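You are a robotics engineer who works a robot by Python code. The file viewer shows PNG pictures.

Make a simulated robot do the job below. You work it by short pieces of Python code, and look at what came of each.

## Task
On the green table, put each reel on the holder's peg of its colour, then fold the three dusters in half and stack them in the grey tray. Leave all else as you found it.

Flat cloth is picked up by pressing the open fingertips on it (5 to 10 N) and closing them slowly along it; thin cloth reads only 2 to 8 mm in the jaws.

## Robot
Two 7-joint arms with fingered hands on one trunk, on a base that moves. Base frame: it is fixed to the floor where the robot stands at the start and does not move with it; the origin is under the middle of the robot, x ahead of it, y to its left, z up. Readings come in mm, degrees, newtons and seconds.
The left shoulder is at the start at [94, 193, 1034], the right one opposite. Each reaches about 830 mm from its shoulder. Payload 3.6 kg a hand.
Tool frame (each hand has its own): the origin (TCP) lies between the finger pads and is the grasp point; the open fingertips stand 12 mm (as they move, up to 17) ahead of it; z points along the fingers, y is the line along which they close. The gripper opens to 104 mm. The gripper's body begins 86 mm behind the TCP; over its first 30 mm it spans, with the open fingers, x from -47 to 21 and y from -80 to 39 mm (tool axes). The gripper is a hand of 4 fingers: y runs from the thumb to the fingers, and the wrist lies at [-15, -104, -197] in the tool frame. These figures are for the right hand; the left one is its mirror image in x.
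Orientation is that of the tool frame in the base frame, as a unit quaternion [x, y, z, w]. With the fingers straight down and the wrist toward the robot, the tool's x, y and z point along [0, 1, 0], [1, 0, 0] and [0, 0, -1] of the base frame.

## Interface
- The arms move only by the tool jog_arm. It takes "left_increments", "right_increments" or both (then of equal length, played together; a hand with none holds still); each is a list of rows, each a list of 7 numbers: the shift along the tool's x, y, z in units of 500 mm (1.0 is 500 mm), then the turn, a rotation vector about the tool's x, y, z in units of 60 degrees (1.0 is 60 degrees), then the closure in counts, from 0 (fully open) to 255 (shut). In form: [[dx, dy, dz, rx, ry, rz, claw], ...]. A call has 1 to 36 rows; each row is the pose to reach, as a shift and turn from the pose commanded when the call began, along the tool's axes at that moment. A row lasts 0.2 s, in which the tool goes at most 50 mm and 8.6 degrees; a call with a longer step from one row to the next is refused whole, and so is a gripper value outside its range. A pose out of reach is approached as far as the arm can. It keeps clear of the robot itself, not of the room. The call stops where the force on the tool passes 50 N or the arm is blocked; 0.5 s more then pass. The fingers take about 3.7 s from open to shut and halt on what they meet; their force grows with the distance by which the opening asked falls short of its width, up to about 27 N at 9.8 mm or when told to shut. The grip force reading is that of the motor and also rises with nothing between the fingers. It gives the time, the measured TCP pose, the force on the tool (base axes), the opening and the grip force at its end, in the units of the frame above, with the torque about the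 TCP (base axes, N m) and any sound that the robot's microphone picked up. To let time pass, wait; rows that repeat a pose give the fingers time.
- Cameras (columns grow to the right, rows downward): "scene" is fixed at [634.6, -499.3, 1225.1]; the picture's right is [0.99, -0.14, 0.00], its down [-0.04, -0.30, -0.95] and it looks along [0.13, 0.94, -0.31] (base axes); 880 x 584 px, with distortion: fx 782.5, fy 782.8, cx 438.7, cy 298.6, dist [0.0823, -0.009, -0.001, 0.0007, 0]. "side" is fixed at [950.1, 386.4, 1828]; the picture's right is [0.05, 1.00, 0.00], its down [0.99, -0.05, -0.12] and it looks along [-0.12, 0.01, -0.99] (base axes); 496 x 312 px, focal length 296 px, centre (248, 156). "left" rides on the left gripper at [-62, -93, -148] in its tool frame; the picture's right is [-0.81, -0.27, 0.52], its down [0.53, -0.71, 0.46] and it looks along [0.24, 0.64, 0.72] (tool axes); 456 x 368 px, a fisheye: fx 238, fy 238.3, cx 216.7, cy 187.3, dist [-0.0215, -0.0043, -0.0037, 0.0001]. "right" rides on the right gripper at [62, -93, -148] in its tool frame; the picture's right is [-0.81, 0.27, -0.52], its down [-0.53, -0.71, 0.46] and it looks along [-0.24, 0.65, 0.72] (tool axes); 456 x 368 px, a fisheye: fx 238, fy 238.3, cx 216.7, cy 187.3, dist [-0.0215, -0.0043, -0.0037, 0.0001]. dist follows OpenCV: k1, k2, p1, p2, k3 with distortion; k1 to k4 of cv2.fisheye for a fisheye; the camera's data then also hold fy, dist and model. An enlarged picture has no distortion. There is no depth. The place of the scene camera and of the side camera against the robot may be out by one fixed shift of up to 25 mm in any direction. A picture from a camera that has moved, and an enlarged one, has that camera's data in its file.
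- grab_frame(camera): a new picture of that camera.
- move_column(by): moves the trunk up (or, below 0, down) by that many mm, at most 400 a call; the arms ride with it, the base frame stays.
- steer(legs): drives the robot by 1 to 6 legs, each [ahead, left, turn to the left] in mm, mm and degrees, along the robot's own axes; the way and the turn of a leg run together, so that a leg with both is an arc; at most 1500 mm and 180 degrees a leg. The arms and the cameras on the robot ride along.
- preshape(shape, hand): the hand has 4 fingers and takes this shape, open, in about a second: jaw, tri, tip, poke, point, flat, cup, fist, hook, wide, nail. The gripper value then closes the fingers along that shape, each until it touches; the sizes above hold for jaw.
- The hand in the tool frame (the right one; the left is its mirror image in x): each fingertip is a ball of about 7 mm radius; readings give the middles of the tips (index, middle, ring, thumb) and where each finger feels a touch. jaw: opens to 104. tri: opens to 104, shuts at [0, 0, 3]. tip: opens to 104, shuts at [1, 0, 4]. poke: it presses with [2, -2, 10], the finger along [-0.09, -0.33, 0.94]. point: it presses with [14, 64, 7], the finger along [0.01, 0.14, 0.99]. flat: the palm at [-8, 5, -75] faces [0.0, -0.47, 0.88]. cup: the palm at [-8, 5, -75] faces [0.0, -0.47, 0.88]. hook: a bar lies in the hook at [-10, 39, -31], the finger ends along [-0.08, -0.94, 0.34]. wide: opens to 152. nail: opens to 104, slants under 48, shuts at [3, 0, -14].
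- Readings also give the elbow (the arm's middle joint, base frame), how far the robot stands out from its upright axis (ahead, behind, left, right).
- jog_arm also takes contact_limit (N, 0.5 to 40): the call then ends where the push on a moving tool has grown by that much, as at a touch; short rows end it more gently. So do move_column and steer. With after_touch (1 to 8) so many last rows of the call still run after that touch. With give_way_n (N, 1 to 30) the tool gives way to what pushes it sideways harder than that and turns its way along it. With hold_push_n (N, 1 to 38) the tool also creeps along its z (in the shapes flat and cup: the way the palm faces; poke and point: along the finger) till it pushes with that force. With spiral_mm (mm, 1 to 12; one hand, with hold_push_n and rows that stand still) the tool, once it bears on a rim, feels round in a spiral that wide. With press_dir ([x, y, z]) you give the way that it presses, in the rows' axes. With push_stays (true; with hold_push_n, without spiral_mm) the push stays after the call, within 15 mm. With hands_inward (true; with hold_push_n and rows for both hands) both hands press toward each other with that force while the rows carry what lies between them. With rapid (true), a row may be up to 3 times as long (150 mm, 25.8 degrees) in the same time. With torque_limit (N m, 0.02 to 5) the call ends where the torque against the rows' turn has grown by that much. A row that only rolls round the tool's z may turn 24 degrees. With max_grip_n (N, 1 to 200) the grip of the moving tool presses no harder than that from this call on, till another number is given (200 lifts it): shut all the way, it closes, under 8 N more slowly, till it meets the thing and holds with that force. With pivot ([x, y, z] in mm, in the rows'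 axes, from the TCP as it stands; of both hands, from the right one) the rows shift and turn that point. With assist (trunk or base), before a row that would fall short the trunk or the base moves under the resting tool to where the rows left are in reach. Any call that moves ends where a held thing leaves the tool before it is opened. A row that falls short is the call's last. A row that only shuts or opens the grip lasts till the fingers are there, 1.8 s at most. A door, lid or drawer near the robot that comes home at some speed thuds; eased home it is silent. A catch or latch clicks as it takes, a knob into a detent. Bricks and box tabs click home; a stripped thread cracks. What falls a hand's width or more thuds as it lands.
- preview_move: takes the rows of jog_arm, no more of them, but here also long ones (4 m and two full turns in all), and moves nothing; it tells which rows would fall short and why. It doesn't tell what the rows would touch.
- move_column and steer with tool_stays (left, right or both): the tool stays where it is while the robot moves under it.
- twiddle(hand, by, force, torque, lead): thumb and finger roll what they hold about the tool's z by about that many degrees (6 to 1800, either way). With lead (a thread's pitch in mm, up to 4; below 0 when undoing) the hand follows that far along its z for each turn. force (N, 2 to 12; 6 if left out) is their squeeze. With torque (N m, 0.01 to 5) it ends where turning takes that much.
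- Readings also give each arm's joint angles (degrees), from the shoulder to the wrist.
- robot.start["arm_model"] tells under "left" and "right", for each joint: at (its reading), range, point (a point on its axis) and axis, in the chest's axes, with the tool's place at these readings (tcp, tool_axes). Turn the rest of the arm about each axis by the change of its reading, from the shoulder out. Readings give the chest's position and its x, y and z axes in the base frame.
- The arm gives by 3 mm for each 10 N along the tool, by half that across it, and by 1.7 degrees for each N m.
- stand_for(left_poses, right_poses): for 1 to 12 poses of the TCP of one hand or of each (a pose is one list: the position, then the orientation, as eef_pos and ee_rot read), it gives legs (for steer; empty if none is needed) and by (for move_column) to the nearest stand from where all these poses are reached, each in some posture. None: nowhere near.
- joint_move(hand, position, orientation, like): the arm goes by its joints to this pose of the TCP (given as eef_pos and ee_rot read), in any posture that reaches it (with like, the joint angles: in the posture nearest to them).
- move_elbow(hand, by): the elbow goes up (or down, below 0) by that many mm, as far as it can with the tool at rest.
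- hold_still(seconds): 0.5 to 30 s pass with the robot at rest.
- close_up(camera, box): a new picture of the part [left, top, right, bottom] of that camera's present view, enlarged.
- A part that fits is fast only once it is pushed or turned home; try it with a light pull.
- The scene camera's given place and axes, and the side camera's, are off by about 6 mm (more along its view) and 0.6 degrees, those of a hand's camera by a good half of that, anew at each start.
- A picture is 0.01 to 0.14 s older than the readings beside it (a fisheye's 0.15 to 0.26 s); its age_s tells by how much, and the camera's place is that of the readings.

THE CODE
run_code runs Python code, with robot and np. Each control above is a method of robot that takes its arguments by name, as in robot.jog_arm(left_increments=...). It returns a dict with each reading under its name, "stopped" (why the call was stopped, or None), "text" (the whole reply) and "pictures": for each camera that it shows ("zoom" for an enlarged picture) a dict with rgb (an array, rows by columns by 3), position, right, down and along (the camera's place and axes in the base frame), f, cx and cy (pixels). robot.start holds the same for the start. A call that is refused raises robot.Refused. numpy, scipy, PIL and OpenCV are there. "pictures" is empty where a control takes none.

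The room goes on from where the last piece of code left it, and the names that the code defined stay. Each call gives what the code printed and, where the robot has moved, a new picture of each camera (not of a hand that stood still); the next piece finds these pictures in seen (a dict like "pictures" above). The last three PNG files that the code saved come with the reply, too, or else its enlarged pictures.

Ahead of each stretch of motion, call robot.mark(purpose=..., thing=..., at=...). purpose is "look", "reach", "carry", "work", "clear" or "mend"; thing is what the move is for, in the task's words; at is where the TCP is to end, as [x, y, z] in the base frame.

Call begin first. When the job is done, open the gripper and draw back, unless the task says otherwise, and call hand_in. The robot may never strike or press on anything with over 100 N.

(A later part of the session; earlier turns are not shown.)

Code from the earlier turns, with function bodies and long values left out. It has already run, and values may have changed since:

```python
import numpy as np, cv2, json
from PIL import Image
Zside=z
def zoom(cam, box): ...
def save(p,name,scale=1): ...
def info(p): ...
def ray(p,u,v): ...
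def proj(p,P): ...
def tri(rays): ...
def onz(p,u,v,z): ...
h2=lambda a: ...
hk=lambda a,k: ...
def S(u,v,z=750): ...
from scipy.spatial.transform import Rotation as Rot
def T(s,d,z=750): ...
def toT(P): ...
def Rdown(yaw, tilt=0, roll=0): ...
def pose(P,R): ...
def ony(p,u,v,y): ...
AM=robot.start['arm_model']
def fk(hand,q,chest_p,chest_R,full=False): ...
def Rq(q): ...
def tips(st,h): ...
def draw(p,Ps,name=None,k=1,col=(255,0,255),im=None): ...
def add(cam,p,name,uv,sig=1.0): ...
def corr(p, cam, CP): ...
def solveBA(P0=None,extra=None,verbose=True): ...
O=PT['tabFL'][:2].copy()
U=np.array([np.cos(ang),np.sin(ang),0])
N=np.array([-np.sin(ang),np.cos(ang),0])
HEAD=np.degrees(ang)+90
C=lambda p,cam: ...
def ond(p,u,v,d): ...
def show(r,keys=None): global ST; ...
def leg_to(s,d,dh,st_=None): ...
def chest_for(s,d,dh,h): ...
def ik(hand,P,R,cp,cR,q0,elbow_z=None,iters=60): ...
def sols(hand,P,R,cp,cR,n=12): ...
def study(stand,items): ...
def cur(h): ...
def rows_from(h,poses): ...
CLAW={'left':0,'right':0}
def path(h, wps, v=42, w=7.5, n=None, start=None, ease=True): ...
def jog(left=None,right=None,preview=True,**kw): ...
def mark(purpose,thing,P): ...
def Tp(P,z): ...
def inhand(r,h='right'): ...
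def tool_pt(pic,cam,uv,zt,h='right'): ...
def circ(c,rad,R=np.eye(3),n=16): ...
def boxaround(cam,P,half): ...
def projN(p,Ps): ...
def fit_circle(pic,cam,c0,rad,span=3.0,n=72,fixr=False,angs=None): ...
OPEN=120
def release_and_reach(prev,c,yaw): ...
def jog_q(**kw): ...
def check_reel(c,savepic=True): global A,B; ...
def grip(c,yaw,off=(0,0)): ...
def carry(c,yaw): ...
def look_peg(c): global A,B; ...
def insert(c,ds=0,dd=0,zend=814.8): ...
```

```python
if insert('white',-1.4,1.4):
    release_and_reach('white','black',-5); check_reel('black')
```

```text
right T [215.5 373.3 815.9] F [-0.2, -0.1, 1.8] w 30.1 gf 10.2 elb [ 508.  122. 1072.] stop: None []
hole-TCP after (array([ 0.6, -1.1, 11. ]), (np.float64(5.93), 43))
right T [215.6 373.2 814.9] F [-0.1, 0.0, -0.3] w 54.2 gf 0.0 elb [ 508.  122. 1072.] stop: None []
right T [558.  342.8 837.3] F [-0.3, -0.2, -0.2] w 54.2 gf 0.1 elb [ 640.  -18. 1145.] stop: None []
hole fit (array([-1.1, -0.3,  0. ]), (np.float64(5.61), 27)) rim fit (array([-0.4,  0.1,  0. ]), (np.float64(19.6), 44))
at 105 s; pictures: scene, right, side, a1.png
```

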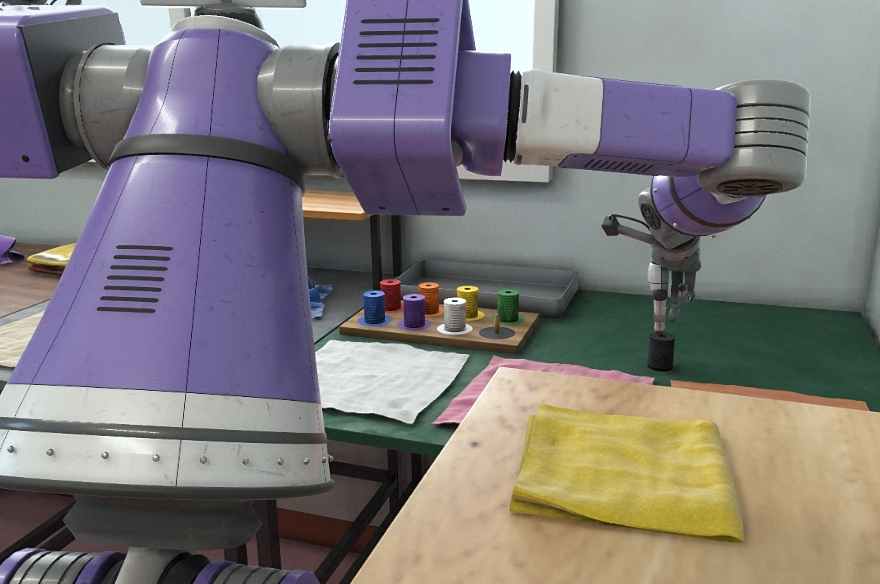

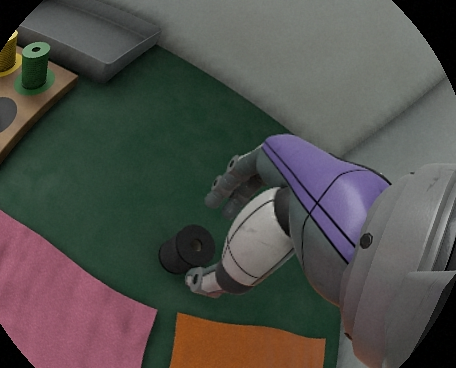

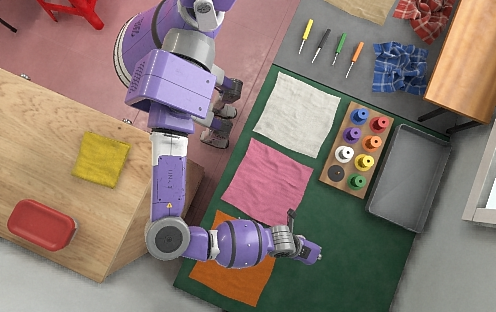

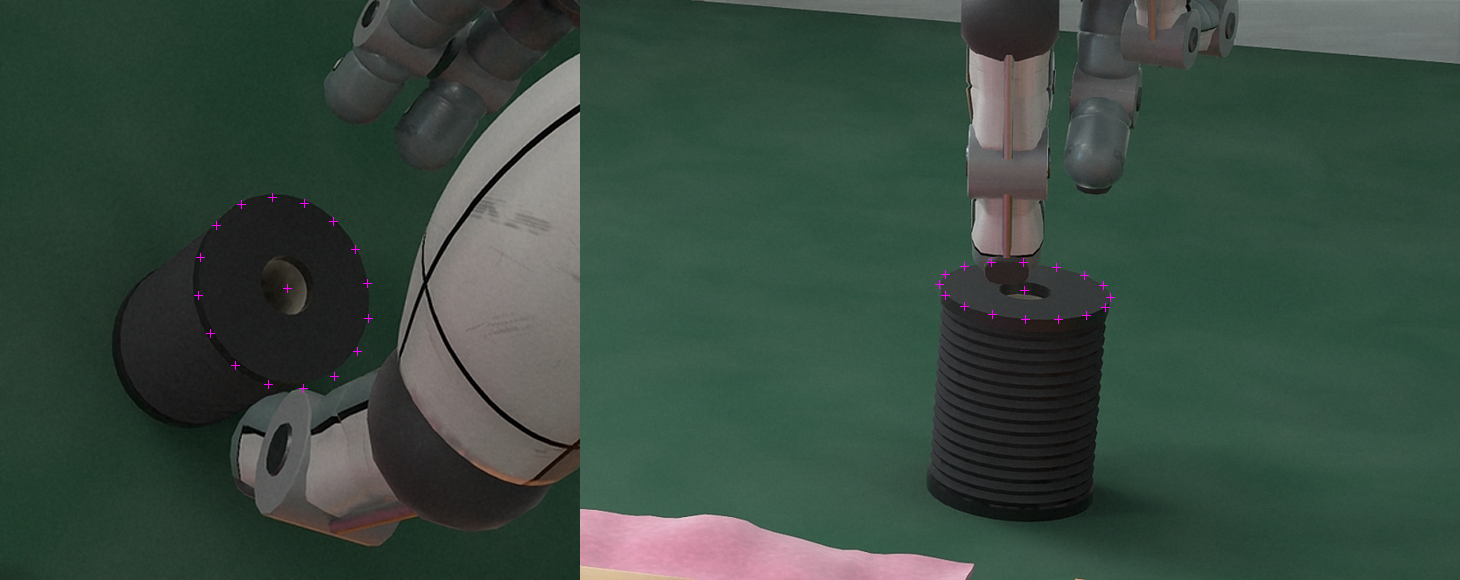

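```python
if grip('black',-5):
    carry('black',26); f,h=look_peg('black')
```

```text
right T [558.1 342.4 799.8] F [-0.3, -0.5, -0.2] w 30.4 gf 10.1 elb [ 635.   -8. 1135.] stop: None []
in hand [-1.3 -0.2] 23.3 [[6.8, 17.2, 3.9], [-7.3, 17.4, 4.3], None, [-0.1, -19.4, 3.3]]
right T [290.9 372.5 856.8] F [-0.1, -0.2, -0.5] w 30.1 gf 10.0 elb [ 560.   92. 1103.] stop: None []
in hand (array([ 0.5, -0.6]), np.float64(22.96355579638512))
disc fit (array([-0.3,  0.3,  0. ]), (np.float64(31.07), 50)) hole-TCP (array([ 0.3, -0.6, 11. ]), (np.float64(5.99), 21))
at 111 s; pictures: scene, right, side, a2.png
```

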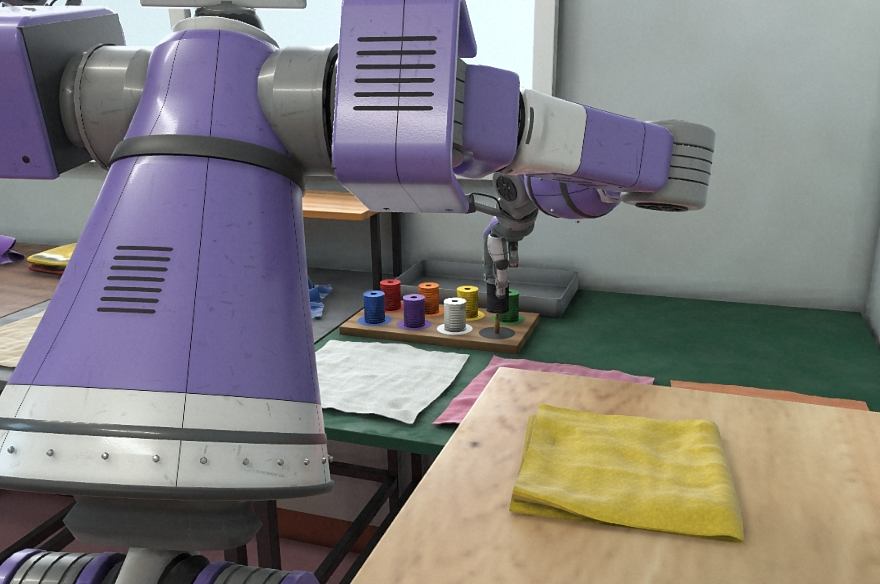

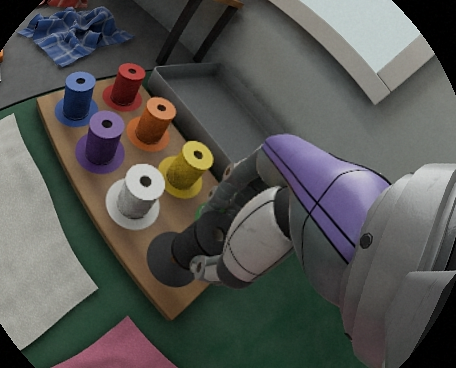

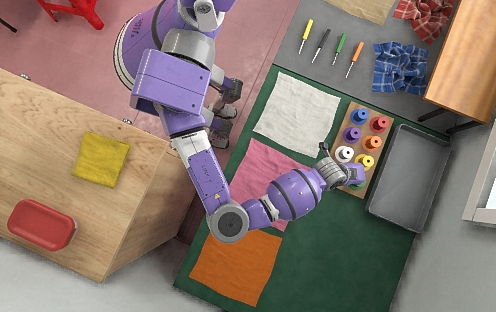

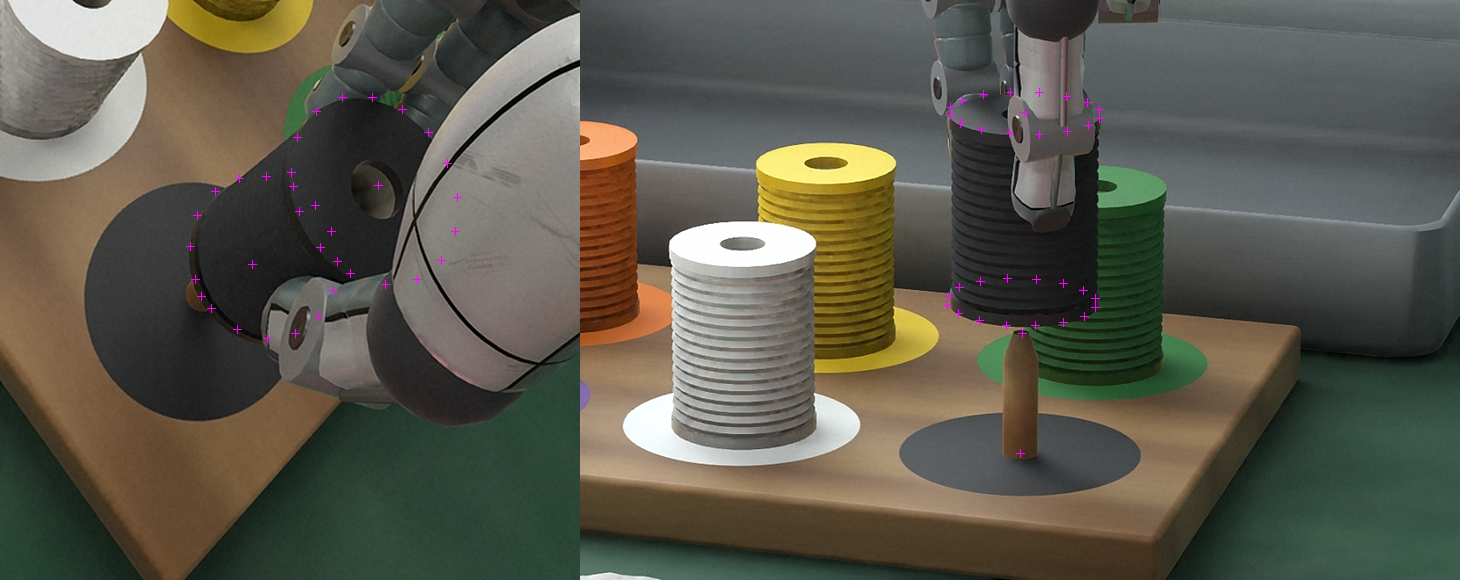

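```python
ok=insert('black',-.8,.9)
P0,R0_=cur('right'); print(ok,P0[2])
if P0[2]<818:
    mark('clear','black reel',Tp(P0,850)); jog_q(right=[(P0,R0_,OPEN)])
def ortho(pic,cam,s0,s1,d0,d1,z,k=2,grid=50):
    p=C(pic,cam); ss=np.arange(s0,s1,1/k); dd=np.arange(d1,d0,-1/k); SS,DD=np.meshgrid(ss,dd)
    W=np.array([O[0],O[1],z])+SS[...,None]*U+DD[...,None]*N-p['position']
    x,y,w=W@p['right'],W@p['down'],W@p['along']; fx=p['f']; fy=p.get('fy',fx)
    if p.get('model')=='fisheye':
        r=np.hypot(x,y); t=np.arctan2(r,w); kk=p['dist']; t2=t*t; td=t*(1+kk[0]*t2+kk[1]*t2**2+kk[2]*t2**3+kk[3]*t2**4); td[t>1.3]=1e3; u=fx*x*td/r+p['cx']; v=fy*y*td/r+p['cy']
    else:
        x=x/w; y=y/w
        if p.get('model')=='radial':
            k1,k2,p1,p2,k3=p['dist']; r2=x*x+y*y; Rr=1+k1*r2+k2*r2*r2; x,y=x*Rr+2*p1*x*y+p2*(r2+2*x*x),y*Rr+p1*(r2+2*y*y)+2*p2*x*y
        u=fx*x+p['cx']; v=fy*y+p['cy']
    im=cv2.remap(np.ascontiguousarray(pic['rgb']).astype(np.uint8),u.astype(np.float32),v.astype(np.float32),cv2.INTER_CUBIC)
    if grid:
        for s in range(int(np.ceil(s0/grid))*grid,s1,grid):
            cv2.putText(im,str(s),(int((s-s0)*k)+2,12),0,.4,(0,255,255),1)
            for d in range(int(np.ceil(d0/grid))*grid,d1,grid): cv2.drawMarker(im,(int((s-s0)*k),int((d1-d)*k)),(0,255,255),cv2.MARKER_CROSS,7,1)
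        for d in range(int(np.ceil(d0/grid))*grid,d1,grid): cv2.putText(im,str(d),(2,int((d1-d)*k)-2),0,.4,(0,255,255),1)
    return im
Zt=zoom('side',[355,112,465,242]); save(Zt,'a1.png',2.5); print(info(Zt))
Zt2=zoom('scene',[380,245,590,330]); save(Zt2,'a2.png',1.3); print(info(Zt2))
Image.fromarray(ortho(Zside,'side',-20,880,0,740,764,k=1.4)).save('a3.png')
```

```text
right T [290.1 372.9 815.3] F [-0.1, -0.8, 1.5] w 30.1 gf 9.9 elb [ 552.   93. 1084.] stop: None []
hole-TCP after (array([ 0.6, -0.8, 11. ]), (np.float64(5.97), 22))
disc fit (array([-0.6, -0.1,  0. ]), (np.float64(30.97), 48)) hole-TCP (array([ 0.7, -0.8, 11. ]), (np.float64(5.96), 22))
False 815.3
right T [290.2 372.8 814.3] F [-0.5, -0.2, -0.1] w 54.6 gf 0.0 elb [ 552.   93. 1084.] stop: None []
{'position': [950.1, 386.4, 1828.0], 'right': [0.0534, 0.9986, 0.0], 'down': [0.9917, -0.053, -0.1173], 'along': [-0.1171, 0.0063, -0.9931], 'f': 709.8, 'cx': -99.2, 'cy': 105.6, 'age_s': 0.04}
{'position': [634.6, -499.3, 1225.1], 'right': [0.9907, -0.1363, 0.0], 'down': [-0.0419, -0.3042, -0.9517], 'along': [0.1297, 0.9428, -0.3071], 'f': 3287.3, 'cx': 246.6, 'cy': 336.6, 'age_s': 0.039}
at 114 s; pictures: scene, right, side, a1.png, a2.png, a3.png
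```

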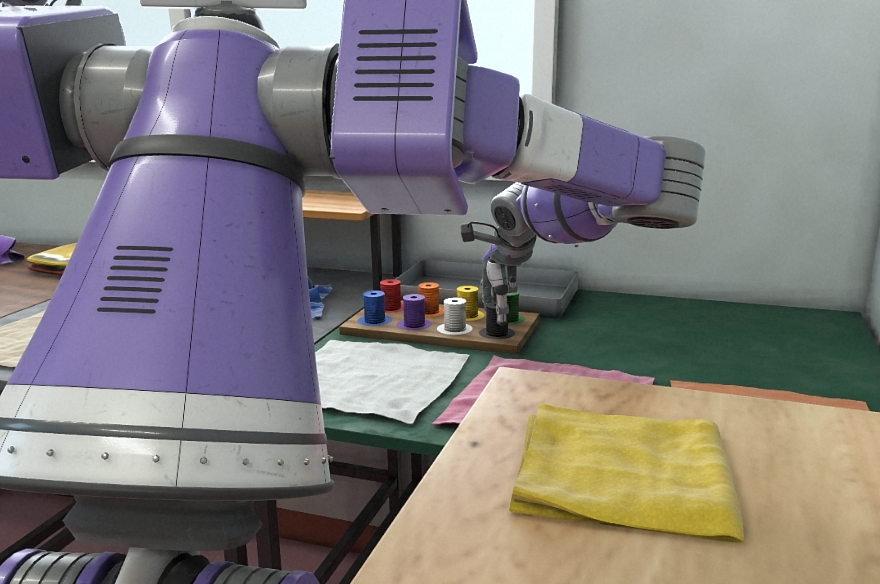

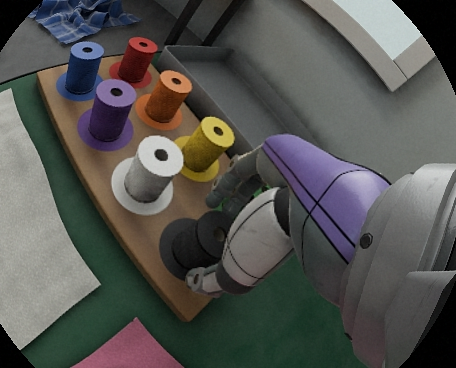

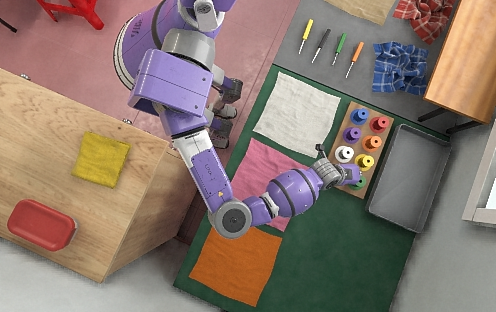

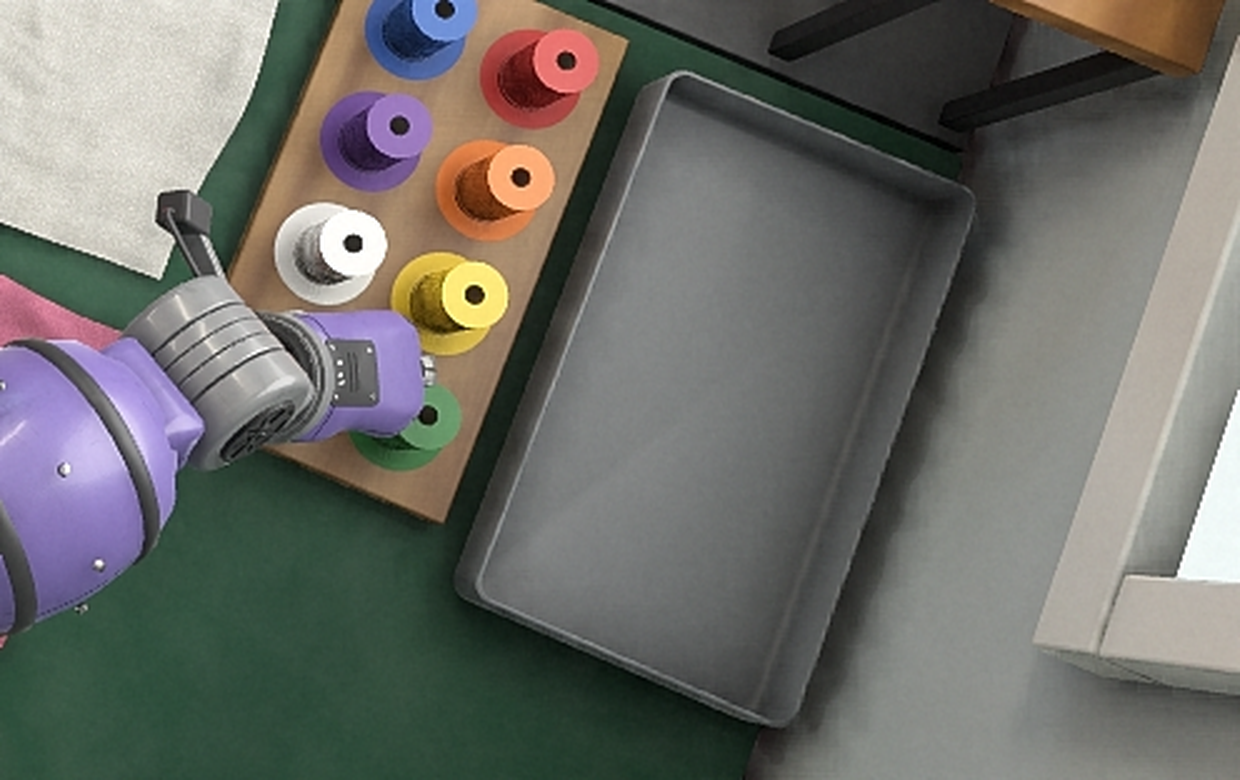

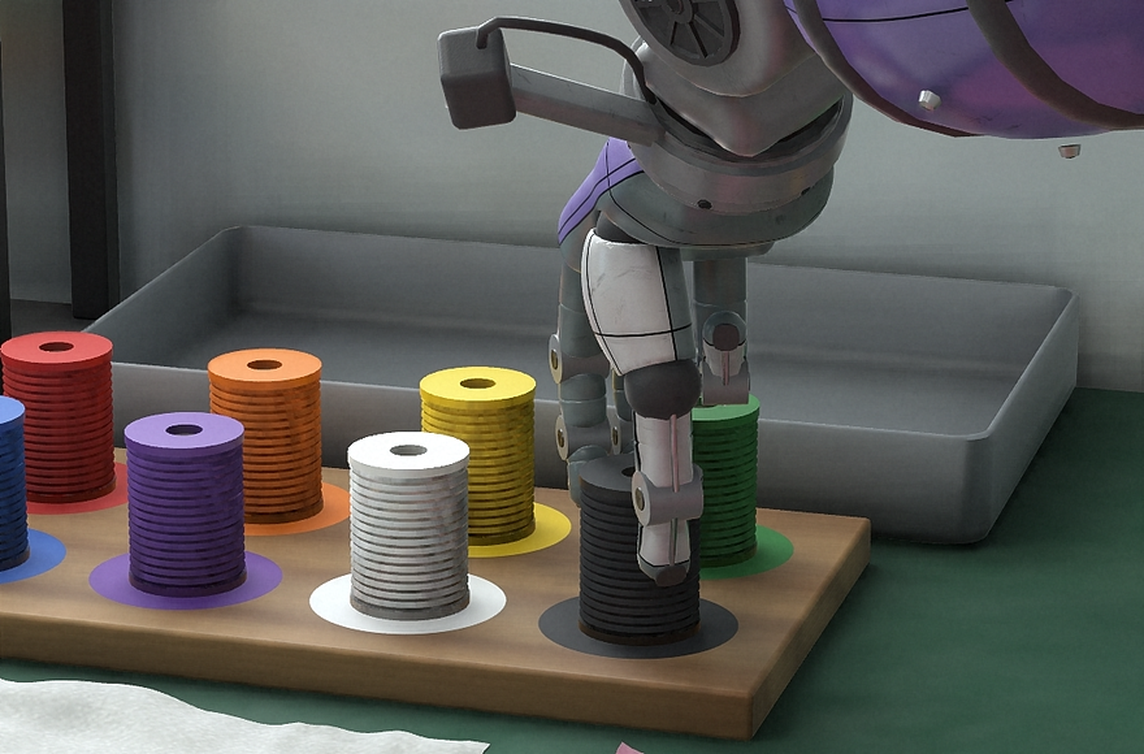

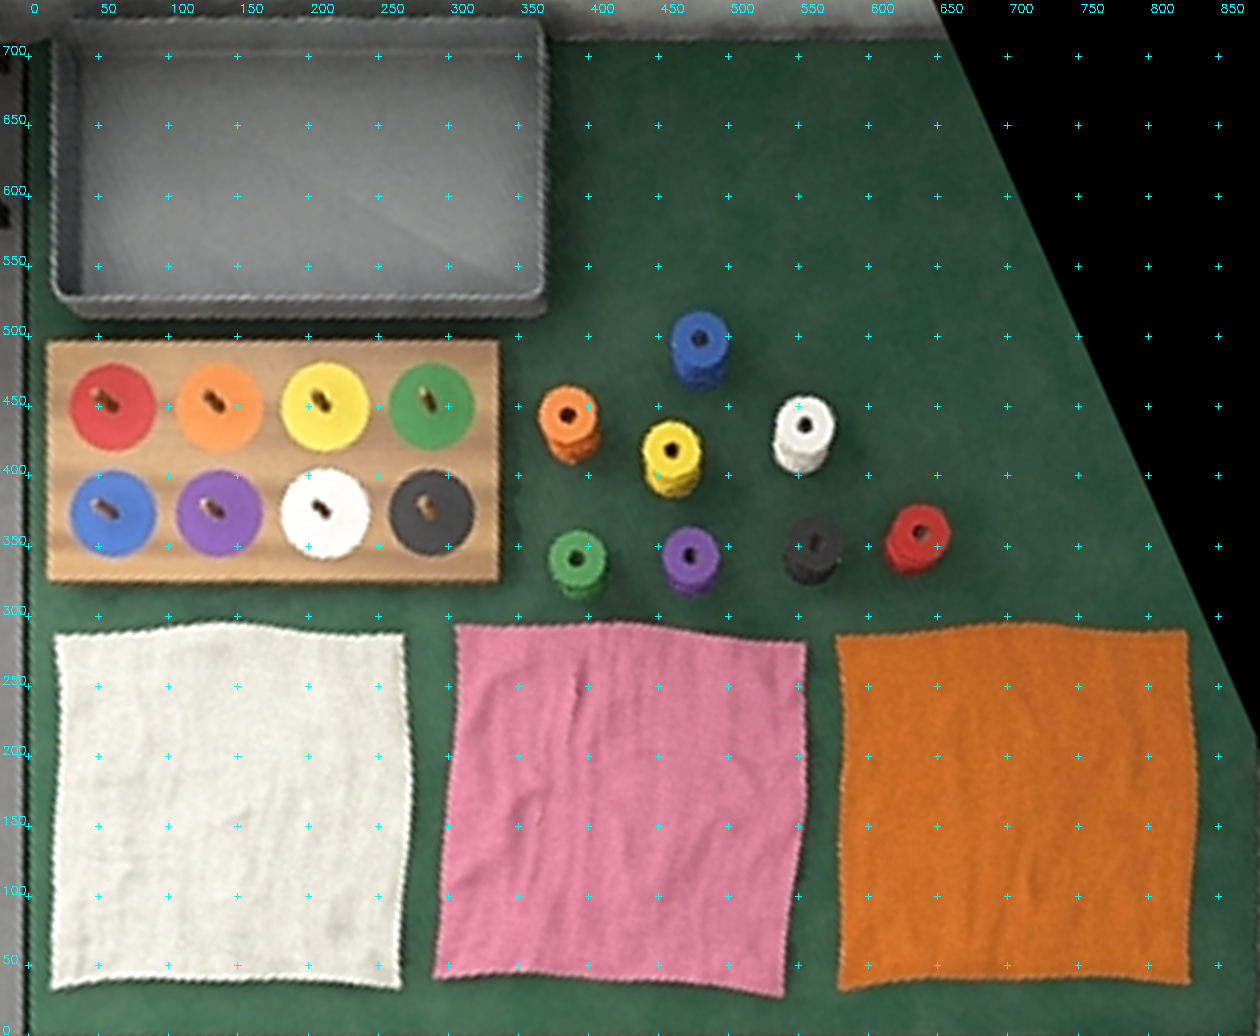

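```python
def both(wl,wr,v=42,w=7.5,ease=True):
    n=max(len(path('left',wl,v,w,ease=ease)),len(path('right',wr,v,w,ease=ease)))
    return path('left',wl,v,w,n=n,ease=ease),path('right',wr,v,w,n=n,ease=ease)
def before_steer(P,R,s,d,dh):
    x,y,hd=ST['robot x, y, heading']; Rz=Rot.from_euler('z',hd-(HEAD+dh),degrees=True).as_matrix()
    return np.array([x,y,0])+Rz@(P-T(s,d,0)),Rz@R
STAND=(172,-211,-1)
study(STAND,[('white','left',47,162,775,0,0,150),('white','right',249,162,775,0,0,150),('pink','left',325,168,775,-3,0,150),('pink','right',527,158,775,-3,0,150),
 ('tray','left',100,675,875,0,40,-60),('tray','right',302,675,875,0,40,-60),('end','left',100,575,780,0,10,-60),('end','right',302,575,780,0,10,-60)])
BITE=135
PL,RL=before_steer(T(47,162,865),Rdown(HEAD),*STAND); PR,RR=before_steer(T(249,162,865),Rdown(HEAD),*STAND)
print(toT(PL),toT(PR))
P0,R0_=cur('right')
pl,pr=both([(PL,RL,BITE)],[(Tp(P0,848),R0_,OPEN),(Tp(P0,868)-30*N,R0_,OPEN),(PR,RR,OPEN)])
print(len(pl))
print(robot.preview_move(left_increments=rows_from('left',pl),right_increments=rows_from('right',pr))['text'])
```

```text
white left 150 dist 289 ('margin 9', [51.0, 51.0, -68.0, 134.0, 4.0, -83.0, 76.0], [-242.0, -36.0, 982.0])
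white right 150 dist 306 ('margin 13', [86.0, 39.0, -106.0, 130.0, 11.0, -87.0, 101.0], [546.0, 71.0, 1038.0])
pink left 150 dist 434 ('margin 16', [69.0, -1.0, -87.0, 99.0, 5.0, -99.0, 86.0], [16.0, 70.0, 946.0])
pink right 150 dist 333 ('margin 19', [96.0, 89.0, -115.0, 124.0, 11.0, -37.0, 83.0], [678.0, -122.0, 1155.0])
tray left -60 dist 584 ('margin 32', [123.0, 10.0, -76.0, 41.0, 15.0, -35.0, 64.0], [-38.0, 206.0, 948.0])
tray right -60 dist 583 ('margin 35', [121.0, 13.0, -70.0, 41.0, 18.0, -31.0, 54.0], [413.0, 196.0, 940.0])
end left -60 dist 554 ('margin 40', [123.0, 18.0, -81.0, 58.0, 47.0, -59.0, 50.0], [-80.0, 201.0, 946.0])
end right -60 dist 553 ('margin 40', [113.0, 18.0, -57.0, 58.0, 36.0, -64.0, 34.0], [443.0, 183.0, 902.0])
[-23.1 118.3 865. ] [175.3 156.3 865. ]
11
left hand would fall short: row 7, 8, 9, 10, 11 (row 7: joint 4 at its end (1 is at the shoulder); short by 30.0 mm and 0.0 degrees; the last pose is in reach with the trunk moved by 50.0 mm; with assist the robot looks for a place from which the rows are in reach)
left fingertips at the last pose, as now bent (base frame): [[533.0, 687.0, 862.0], [517.0, 693.0, 861.0], [501.0, 698.0, 865.0], [494.0, 576.0, 863.0]]
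right fingertips at the last pose, as now bent (base frame): [[706.0, 613.0, 860.0], [723.0, 608.0, 861.0], [727.0, 564.0, 920.0], [696.0, 543.0, 861.0]]
at 114 s; pictures: scene, side
```

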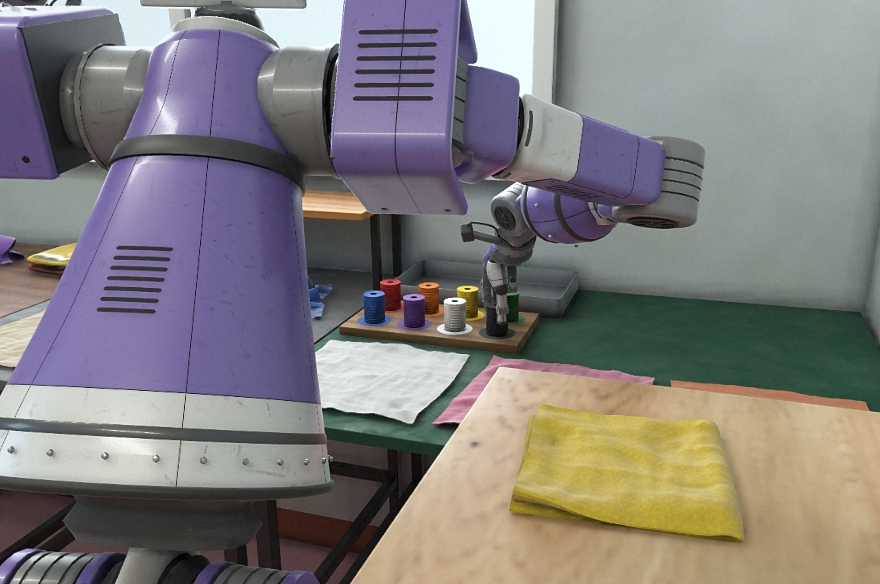

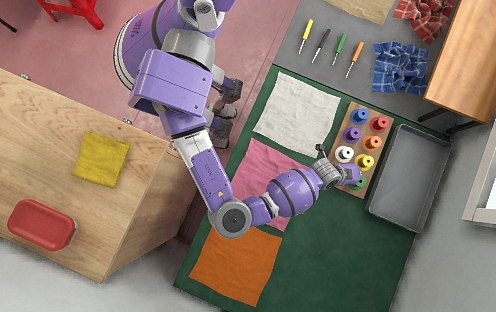

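```python
P0,R0_=cur('right')
mark('clear','black reel',Tp(P0,P0[2]+100))
r=robot.move_column(by=100); show(r)
mark('reach','white duster',T(249,162,776))
if r['right_eef_pos'][2]>880:
    r=robot.steer(legs=[leg_to(*STAND)]); show(r)
    r=robot.preshape(shape='jaw',hand='right'); show(r); CLAW['right']=0
```

```text
stopped: None clock 116.1
left T [-291.1  163.1 1220. ] F [0.1, -0.6, 0.2] w 103.8 gf 0.0 elbowT [-313.8 -230.1 1410. ] q [1.5, 112.6, 17.6, 104.4, 98.3, -55.1, 24.6]
right T [290.7 372.2 912.1] F [-0.2, -0.4, 0.1] w 54.9 gf 0.0 elbowT [ 514.4   47.8 1128. ] q [57.9, 42.4, -52.6, 83.1, 47.7, -53.8, 17.4]
baseT [ 169.9 -224.5] 9.8 chestT [ 168.8 -220.4 1294. ] bow 12.9 out [640.0, 260.0, 550.0, 460.0] travel [-511.0, 25.0]
stopped: None clock 117.5
left T [-207.   255.3 1221. ] F [0.1, -0.3, -0.2] w 103.8 gf 0.2 elbowT [-303.4 -127.1 1410. ] q [1.9, 112.5, 17.5, 104.7, 98.1, -55.2, 24.8]
right T [403.6 352.9 913.9] F [0.0, -0.2, -0.2] w 54.9 gf 0.1 elbowT [ 562.3   -8.6 1129. ] q [58.1, 42.4, -52.7, 83.2, 47.7, -53.8, 17.5]
baseT [ 172.  -215.9] -1.4 chestT [ 172.5 -207.3 1294.2] bow 12.9 out [640.0, 260.0, 550.0, 460.0] travel [-511.0, 25.0]
stopped: None clock 118.4
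left T [-206.7  255.2 1220.9] F [0.1, -0.1, -0.1] w 103.8 gf 0.0 elbowT [-303.4 -127.1 1409. ] q [1.8, 112.5, 17.5, 104.7, 98.0, -55.2, 24.8]
right T [403.8 352.7 913.8] F [-0.3, -0.2, -0.2] w 103.2 gf 0.0 elbowT [ 562.3   -8.6 1129. ] q [58.1, 42.4, -52.7, 83.2, 47.7, -53.7, 17.5]
baseT [ 172.  -215.8] -1.4 chestT [ 172.5 -207.5 1294.2] bow 12.9 out [650.0, 260.0, 550.0, 460.0] travel [-511.0, 25.0]
at 118 s; pictures: scene, right, left, side
```

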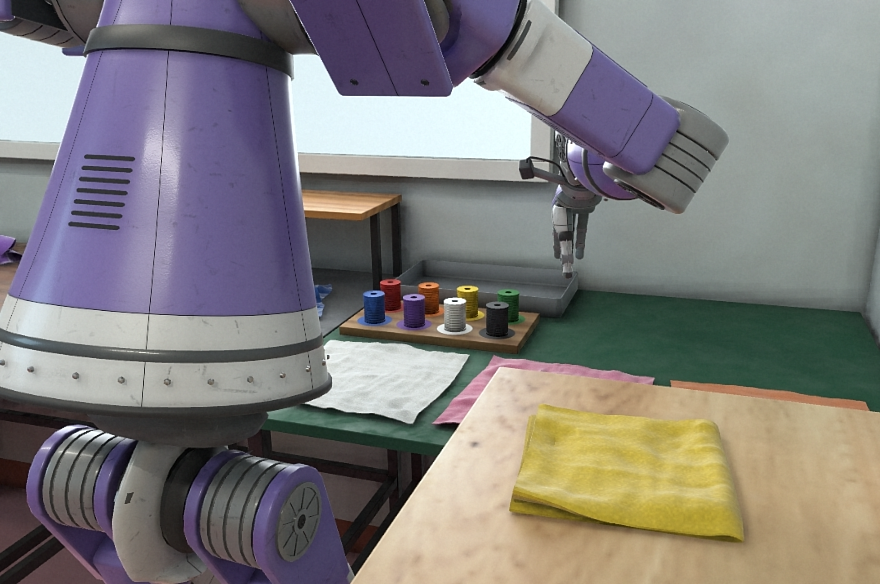

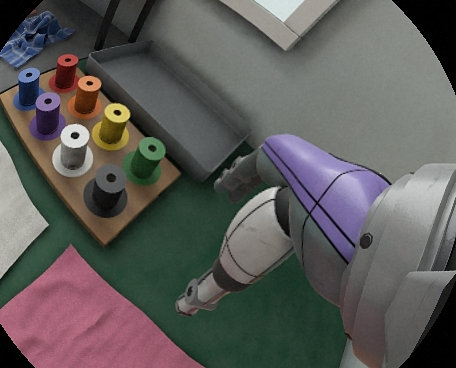

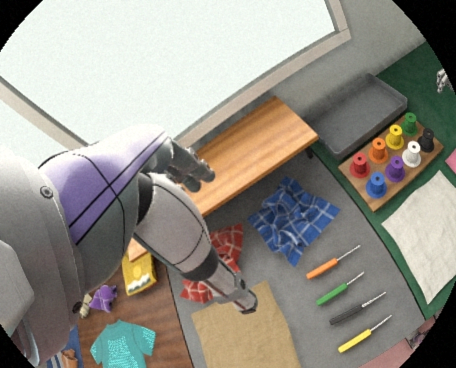

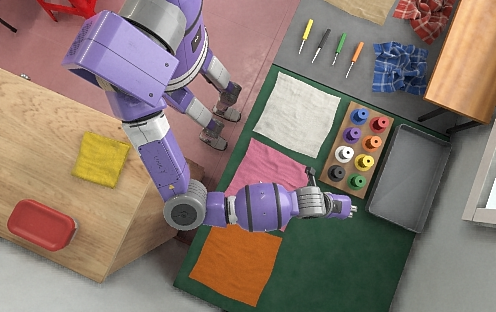

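```python
def follow(hand,q0,poses,cp,cR,sub=4):
    q=np.array(q0,float); P0,R0=fk(hand,q,cp,cR); out=[]
    for P,R,*_ in poses:
        rv=Rot.from_matrix(R0.T@R).as_rotvec()
        for k in range(1,sub+1):
            q,e,ps=ik(hand,P0+(P-P0)*k/sub,R0@Rot.from_rotvec(rv*k/sub).as_matrix(),cp,cR,q,iters=15)
        out.append((q.copy(),e,ps)); P0,R0=P,R
    return out
cp_,cR_=chest_for(169.9,-224.5,9.8,150)
Q=[[116.1,22.2,-61.7,118.3,62.2,-114.7,81.0],[88.5,73.1,-81.2,111.0,45.6,-49.3,53.5],[84.8,68.6,-82.1,95.8,49.6,-37.8,42.1],[96.3,46.9,-80.0,80.8,58.8,-48.9,31.1],[93.5,44.6,-82.3,76.4,56.4,-43.7,31.8]]
for a,b in zip(Q[:-1],Q[1:]):
    P,R,ps,_=fk('right',b,cp_,cR_,True); o=follow('right',a,[(P,R)],cp_,cR_,30)[-1]
    print(o[0].round(),b,toT(o[2][3]).round(),toT(ps[3]).round())
def chest_now(): return np.array(ST['chest position']),np.array(ST['chest axes']).T
pl,pr=both([(T(20,165,900),Rdown(HEAD),BITE),(T(47,162,812),Rdown(HEAD),BITE)],[(T(275,190,875),Rdown(HEAD),BITE),(T(249,162,812),Rdown(HEAD),BITE)])
for h,pp in (('left',pl),('right',pr)):
    for o in follow(h,ST[h+'_joint angles'],pp,*chest_now())[1::2]: print(h,o[0].round(),toT(o[2][3]).round(),round(o[1],3))
print(robot.preview_move(left_increments=rows_from('left',pl),right_increments=rows_from('right',pr))['text'])
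```

```text
[ 78.  72. -69. 111.  45. -52.  50.] [88.5, 73.1, -81.2, 111.0, 45.6, -49.3, 53.5] [ 615.   26. 1111.] [ 616.   31. 1125.]
[ 86.  69. -84.  96.  50. -37.  43.] [84.8, 68.6, -82.1, 95.8, 49.6, -37.8, 42.1] [ 603.   45. 1108.] [ 603.   44. 1106.]
[ 97.  47. -81.  81.  59. -49.  31.] [96.3, 46.9, -80.0, 80.8, 58.8, -48.9, 31.1] [ 516.  130. 1100.] [ 515.  130. 1099.]
[ 93.  45. -81.  76.  56. -44.  31.] [93.5, 44.6, -82.3, 76.4, 56.4, -43.7, 31.8] [ 505.  131. 1082.] [ 505.  131. 1084.]
left [  3. 112.  14. 116.  88. -52.  39.] [-306. -129. 1405.] 0.0
left [ -5. 114.  14. 129.  71. -49.  61.] [-301. -111. 1406.] 0.0
left [-24. 118.  21. 136.  50. -50.  85.] [-288.  -65. 1399.] 0.0
left [-46. 125.  30. 137.  32. -56. 105.] [-262.   -2. 1369.] 0.0
left [-65. 135.  35. 132.  19. -62. 118.] [-224.   52. 1317.] 0.0
left [-66. 147.  28. 123.  11. -63. 137.] [-173.   88. 1317.] 0.397
left [-66. 147.  28. 119.   8. -64. 142.] [-173.   88. 1316.] 0.767
right [ 55.  44. -52.  92.  40. -58.  29.] [ 568.  -22. 1121.] 0.001
right [ 50.  44. -53. 102.  31. -64.  41.] [ 568.  -36. 1108.] 0.001
right [ 46.  42. -53. 110.  23. -71.  51.] [ 561.  -47. 1092.] 0.0
right [ 42.  40. -55. 115.  15. -76.  58.] [ 549.  -58. 1074.] 0.0
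right [ 38.  36. -59. 118.   8. -80.  63.] [ 533.  -69. 1055.] 0.0
right [ 34.  34. -62. 114.   1. -77.  66.] [ 520.  -83. 1040.] 0.0
right [ 32.  32. -63. 111.  -2. -74.  67.] [ 512.  -89. 1033.] 0.0
left hand would fall short: row 12, 13, 14 (row 12: joint 1, 2 at its end (1 is at the shoulder); short by 41.0 mm and 0.0 degrees; another posture of the arm reaches the last pose; with assist the robot looks for a place from which the rows are in reach)
left fingertips at the last pose, as now bent (base frame): [[624.0, 689.0, 809.0], [610.0, 698.0, 808.0], [595.0, 706.0, 812.0], [566.0, 587.0, 810.0]]
right fingertips at the last pose, as now bent (base frame): [[793.0, 603.0, 809.0], [809.0, 596.0, 808.0], [821.0, 582.0, 810.0], [745.0, 496.0, 810.0]]
at 118 s; pictures: scene, side
```

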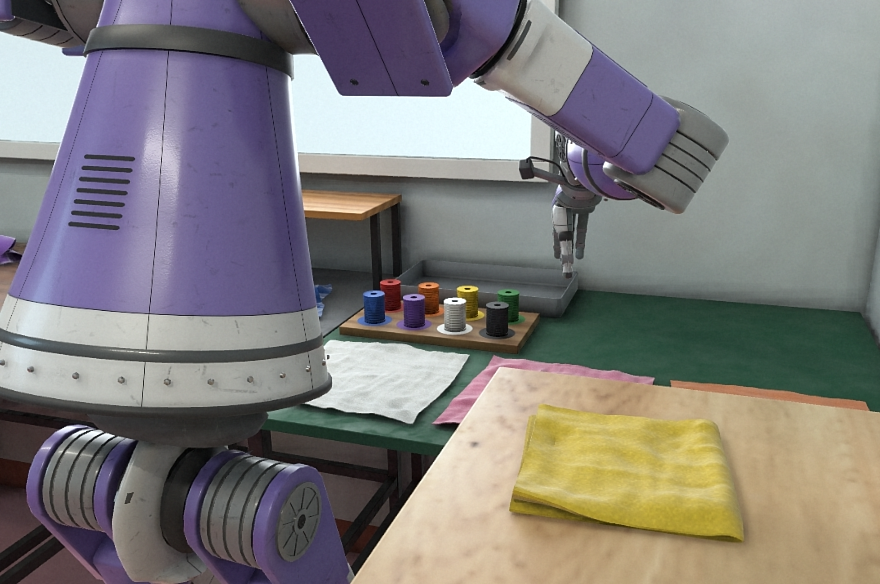

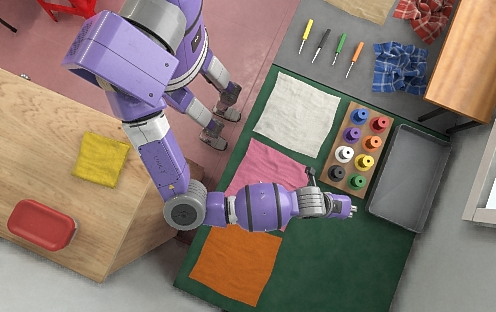

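```python
def chest_for(s,d,dh,h):
    H=[-100,0,150,250,275]
    bow=np.radians(np.interp(h,H,[41,36.2,27.3,12.9,5])); cx=np.interp(h,H,[92,79.5,50,8.5,-15]); cz=np.interp(h,H,[950,1045.4,1187.5,1294.2,1318])
    Rz=Rot.from_euler('z',HEAD+dh,degrees=True).as_matrix()
    return T(s,d,0)+Rz@np.array([cx,0,cz]), Rz@Rot.from_euler('y',bow).as_matrix()
def swivels(hand,P,R,cp,cR,q0,step=4,n=45):
    lo,hi=np.array(AM[hand]['range']).T; q0,e,_=ik(hand,P,R,cp,cR,q0); out=[]
    for sg in (-1,1):
        q=q0.copy(); prev=None; part=[]
        for i in range(n):
            p,Rt,ps,ax=fk(hand,q,cp,cR,True)
            J=np.array([np.concatenate([np.cross(a,p-o)/200,a]) for o,a in zip(ps,ax)]).T
            v=np.linalg.svd(J)[2][-1]
            v=v*np.sign(v@prev) if prev is not None else v*sg*np.sign(v[0]); prev=v
            q,e,ps=ik(hand,P,R,cp,cR,q+v*step)
            m=min((q-lo).min(),(hi-q).min())
            if e>2e-3 or m<1: break
            part.append((q.copy(),toT(ps[3]),m))
        out=part[::-1] if sg<0 else out+part
    return out
def chest_clear(ps):
    # least distance of the upper arm and forearm axes from the chest of drawers
    best=1e9
    for a,b in ((ps[1],ps[3]),(ps[3],ps[5])):
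        for t in np.linspace(0,1,11):
            s,d,z=toT(a+(b-a)*t); best=min(best,np.linalg.norm([max(435-s,0),max(d+172,0),max(z-950,0)]))
    return best
def sim(hand,q,segs,verbose=True):
    lo,hi=np.array(AM[hand]['range']).T; worst=[1e9,1e9,1e9,0]; last=None
    for name,stand,h,P,R in segs:
        if last is None: last=(stand,h,*fk(hand,q,*chest_for(*stand,h)))
        s0,h0,P0,R0=last; rv=Rot.from_matrix(R0.T@R).as_rotvec()
        for t in np.linspace(0,1,13)[1:]:
            cp,cR=chest_for(*(np.array(s0)+(np.array(stand)-s0)*t),h0+(h-h0)*t)
            q,e,ps=ik(hand,P0+(P-P0)*t,R0@Rot.from_rotvec(rv*t).as_matrix(),cp,cR,q,iters=15)
            worst=[min(worst[0],(q-lo).min(),(hi-q).min()),min(worst[1],chest_clear(ps)),min(worst[2],ps[3][2]),max(worst[3],e)]
        if verbose: print('   ',name,q.round(),toT(ps[3]).round(),round(chest_clear(ps)),round(e,3))
        last=(stand,h,P,R)
    return np.round(worst,2),q
SB=(172,-215.8,-1.4)
for hand,s0,s1 in (('left',47,100),('right',249,302)):
    sw=swivels(hand,T(s0,162,830),Rdown(HEAD),*chest_now(),[40,40,-60,112,5,-75,62],step=12,n=12)
    for q,el,m in sw[::2]:
        segs=[('pinch',SB,250,T(s0,162,775),Rdown(HEAD)),('lift',SB,250,T(s0,170,900),Rdown(HEAD)),('fwd',SB,250,T(s1,420,1010),Rdown(HEAD,15)),('down',SB,-60,T(s1,420,970),Rdown(HEAD,15)),
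              ('far',SB,-60,T(s1,675,880),Rdown(HEAD,40)),('end',SB,-60,T(s1,575,782),Rdown(HEAD,10))]
        w,qe=sim(hand,q,segs,False); print(hand,q.round(),el.round(),w,qe.round())
```

```text
left [ -0. -20.   5. 118. -11. -65. -13.] [  85. -226.  997.] [  0.  340.9 847.6   0. ] [100. -15.   9.  56. -19. -70.   2.]
left [ -0.  -6.  -5. 118.  -9. -68.   3.] [  14. -228.  981.] [  1.8 406.5 843.    0. ] [100. -11.   1.  56. -13. -71.   7.]
left [  2.   8. -15. 118.  -7. -70.  19.] [ -57. -214.  980.] [  0.  454.2 843.2   0. ] [100.  -6.  -9.  56.  -5. -72.  13.]
left [  7.  21. -26. 118.  -4. -71.  35.] [-121. -186.  993.] [  0.  458.2 851.1   0. ] [101.  -1. -19.  56.   4. -72.  19.]
left [ 15.  32. -38. 118.  -1. -72.  50.] [-171. -149. 1017.] [  0.8 458.2 863.4   0. ] [103.   4. -29.  56.  11. -71.  24.]
left [ 25.  41. -53. 118.   1. -72.  63.] [-204. -109. 1048.] [  3.6 458.2 874.8   0. ] [106.   8. -38.  56.  18. -70.  29.]
left [ 44.  47. -77. 118.   5. -71.  80.] [-227.  -53. 1095.] [ 10.6 458.2 899.3   0. ] [112.  13. -54.  56.  30. -66.  37.]
left [ 58.  48. -93. 118.   6. -70.  91.] [-229.  -18. 1127.] [ 16.6 458.2 921.6   0. ] [117.  16. -67.  56.  39. -63.  43.]
left [  72.   46. -109.  118.    8.  -69.  101.] [-222.   16. 1160.] [ 16.6 458.2 949.4   0. ] [123.  17. -82.  56.  48. -58.  49.]
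left [  84.   42. -125.  118.    9.  -67.  113.] [-204.   50. 1194.] [ 16.4 458.2 979.8   0. ] [131.  18. -98.  56.  59. -52.  55.]
left [  95.   34. -140.  118.   11.  -65.  126.] [-172.   83. 1231.] [   0.   458.2 1002.8    0. ] [ 140.   15. -118.   56.   72.  -43.   60.]
right [ -1. -22.  -5. 114. -19. -63.  -6.] [ 247. -230. 1002.] [  0.   90.5 847.3   0. ] [101. -12.   9.  55. -13. -69.  -2.]
right [  2.  -8. -15. 114. -17. -68.  10.] [ 316. -224.  982.] [  1.1  90.5 842.7   0. ] [101.  -7.  -0.  55.  -6. -70.   3.]
right [  6.   6. -25. 114. -13. -72.  25.] [ 383. -201.  977.] [  0.6  58.1 844.8   0. ] [101.  -2. -11.  55.   2. -70.   9.]
right [ 13.  17. -36. 114.  -9. -75.  40.] [ 443. -167.  987.] [  1.8  35.3 854.8   0. ] [102.   3. -21.  55.  10. -70.  15.]
right [ 23.  27. -49. 114.  -4. -77.  54.] [ 488. -125. 1009.] [  4.8  65.4 870.1   0. ] [105.   8. -32.  55.  18. -68.  21.]
right [ 41.  35. -71. 114.   2. -77.  74.] [ 527.  -61. 1055.] [ 12.4  90.5 892.8   0. ] [110.  14. -49.  55.  30. -65.  29.]
right [ 54.  37. -87. 114.   6. -76.  85.] [ 536.  -21. 1090.] [ 19.5  90.5 914.    0. ] [115.  17. -62.  55.  39. -61.  35.]
right [  67.   37. -103.  114.    9.  -75.   97.] [ 533.   18. 1128.] [ 20.8  90.5 941.    0. ] [121.  19. -77.  55.  49. -56.  41.]
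right [  80.   33. -118.  114.   13.  -72.  109.] [ 517.   54. 1168.] [ 20.1  90.5 972.3   0. ] [129.  20. -94.  55.  60. -50.  47.]
right [  91.   26. -132.  114.   16.  -69.  122.] [ 487.   86. 1210.] [  2.5  90.5 995.    0. ] [ 138.   18. -115.   55.   74.  -41.   52.]
right [ 100.   16. -145.  114.   18.  -65.  137.] [ 441.  110. 1250.] [  0.   90.5 998.1   0. ] [ 139.   17. -118.   55.   76.  -40.   53.]
at 118 s; pictures: none, as the robot has not moved
```

```python
def jm(hand,P,R,like,go=True):
    cp,cR=chest_now(); q1,e,ps=ik(hand,P,R,cp,cR,like); q0=np.array(ST[hand+'_joint angles'])
    tr=[fk(hand,q0+(q1-q0)*t,cp,cR,True) for t in np.linspace(0,1,9)]
    print(hand,'to',q1.round(),'e',round(e,4),[toT(t[0]).round().tolist() for t in tr],'chest',round(min(chest_clear(t[2]) for t in tr)))
    if go:
        r=robot.joint_move(hand=hand,position=[float(x) for x in P],orientation=[float(x) for x in Rot.from_matrix(R).as_quat()],like=[float(x) for x in q1]); show(r); return r
jm('left',T(47,162,840),Rdown(HEAD),[65,47,-101,118,7,-70,96],False)
jm('right',T(249,162,840),Rdown(HEAD),[62,37,-97,114,8,-75,92],False)
```

```text
left to [  66.   48. -101.  120.    8.  -71.   95.] e 0.0008 [[-207.0, 255.0, 1221.0], [-258.0, 228.0, 1147.0], [-274.0, 201.0, 1068.0], [-257.0, 182.0, 993.0], [-215.0, 171.0, 930.0], [-155.0, 167.0, 883.0], [-87.0, 167.0, 854.0], [-18.0, 166.0, 841.0], [47.0, 162.0, 840.0]] chest 472
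right to [ 63.  38. -96. 116.   9. -77.  92.] e 0.0009 [[404.0, 353.0, 914.0], [378.0, 331.0, 898.0], [355.0, 309.0, 884.0], [333.0, 286.0, 871.0], [314.0, 262.0, 861.0], [296.0, 238.0, 852.0], [279.0, 213.0, 846.0], [263.0, 188.0, 842.0], [249.0, 162.0, 840.0]] chest 239
at 118 s; pictures: none, as the robot has not moved
```

```python
mark('reach','white duster',T(47,162,776))
jm('left',T(47,162,840),Rdown(HEAD),[65,47,-101,118,7,-70,96])
mark('reach','white duster',T(249,162,776))
jm('right',T(249,162,840),Rdown(HEAD),[62,37,-97,114,8,-75,92])
def grab(cam): return robot.grab_frame(camera=cam)['pictures'][cam]
Image.fromarray(np.hstack([ortho(grab('left'),'left',-20,310,0,330,764,k=2),ortho(grab('right'),'right',-20,310,0,330,764,k=2)])).save('a1.png')
```

```text
left to [  66.   48. -101.  120.    8.  -71.   95.] e 0.0008 [[-207.0, 255.0, 1221.0], [-258.0, 228.0, 1147.0], [-274.0, 201.0, 1068.0], [-257.0, 182.0, 993.0], [-215.0, 171.0, 930.0], [-155.0, 167.0, 883.0], [-87.0, 167.0, 854.0], [-18.0, 166.0, 841.0], [47.0, 162.0, 840.0]] chest 472
stopped: None clock 121.9
left T [ 47.7 161.7 840.4] F [0.0, 0.1, 0.2] w 103.8 gf 0.1 elbowT [-231.1   -9.4 1137.9] q [61.9, 48.5, -96.0, 119.5, 8.3, -71.1, 92.3]
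right T [404.  352.7 914.1] F [-0.2, -0.1, -0.2] w 98.3 gf 0.1 elbowT [ 562.3   -8.6 1129. ] q [58.1, 42.4, -52.7, 83.2, 47.7, -53.7, 17.5]
baseT [ 172.  -215.8] -1.4 chestT [ 172.6 -207.6 1294.2] bow 12.9 out [650.0, 260.0, 470.0, 460.0] travel [-511.0, 25.0]
right to [ 63.  38. -96. 116.   9. -77.  92.] e 0.0009 [[404.0, 353.0, 914.0], [378.0, 331.0, 898.0], [355.0, 309.0, 884.0], [333.0, 286.0, 871.0], [314.0, 262.0, 861.0], [296.0, 238.0, 852.0], [279.0, 213.0, 846.0], [263.0, 188.0, 842.0], [249.0, 162.0, 840.0]] chest 239
stopped: None clock 123.9
left T [ 47.4 162.1 840.4] F [-0.2, 0.3, -0.2] w 103.8 gf 0.1 elbowT [-230.6  -10.2 1137. ] q [61.8, 48.6, -95.9, 119.7, 7.6, -71.4, 92.4]
right T [249.2 161.6 840.4] F [-0.2, 0.1, -0.3] w 98.3 gf 0.0 elbowT [ 538.1   -5.2 1106. ] q [59.1, 38.0, -92.1, 116.0, 7.9, -77.3, 89.1]
baseT [ 172.  -215.8] -1.4 chestT [ 172.7 -207.1 1293.7] bow 13.0 out [450.0, 260.0, 470.0, 420.0] travel [-511.0, 25.0]
at 124 s; pictures: scene, right, left, side, a1.png
```

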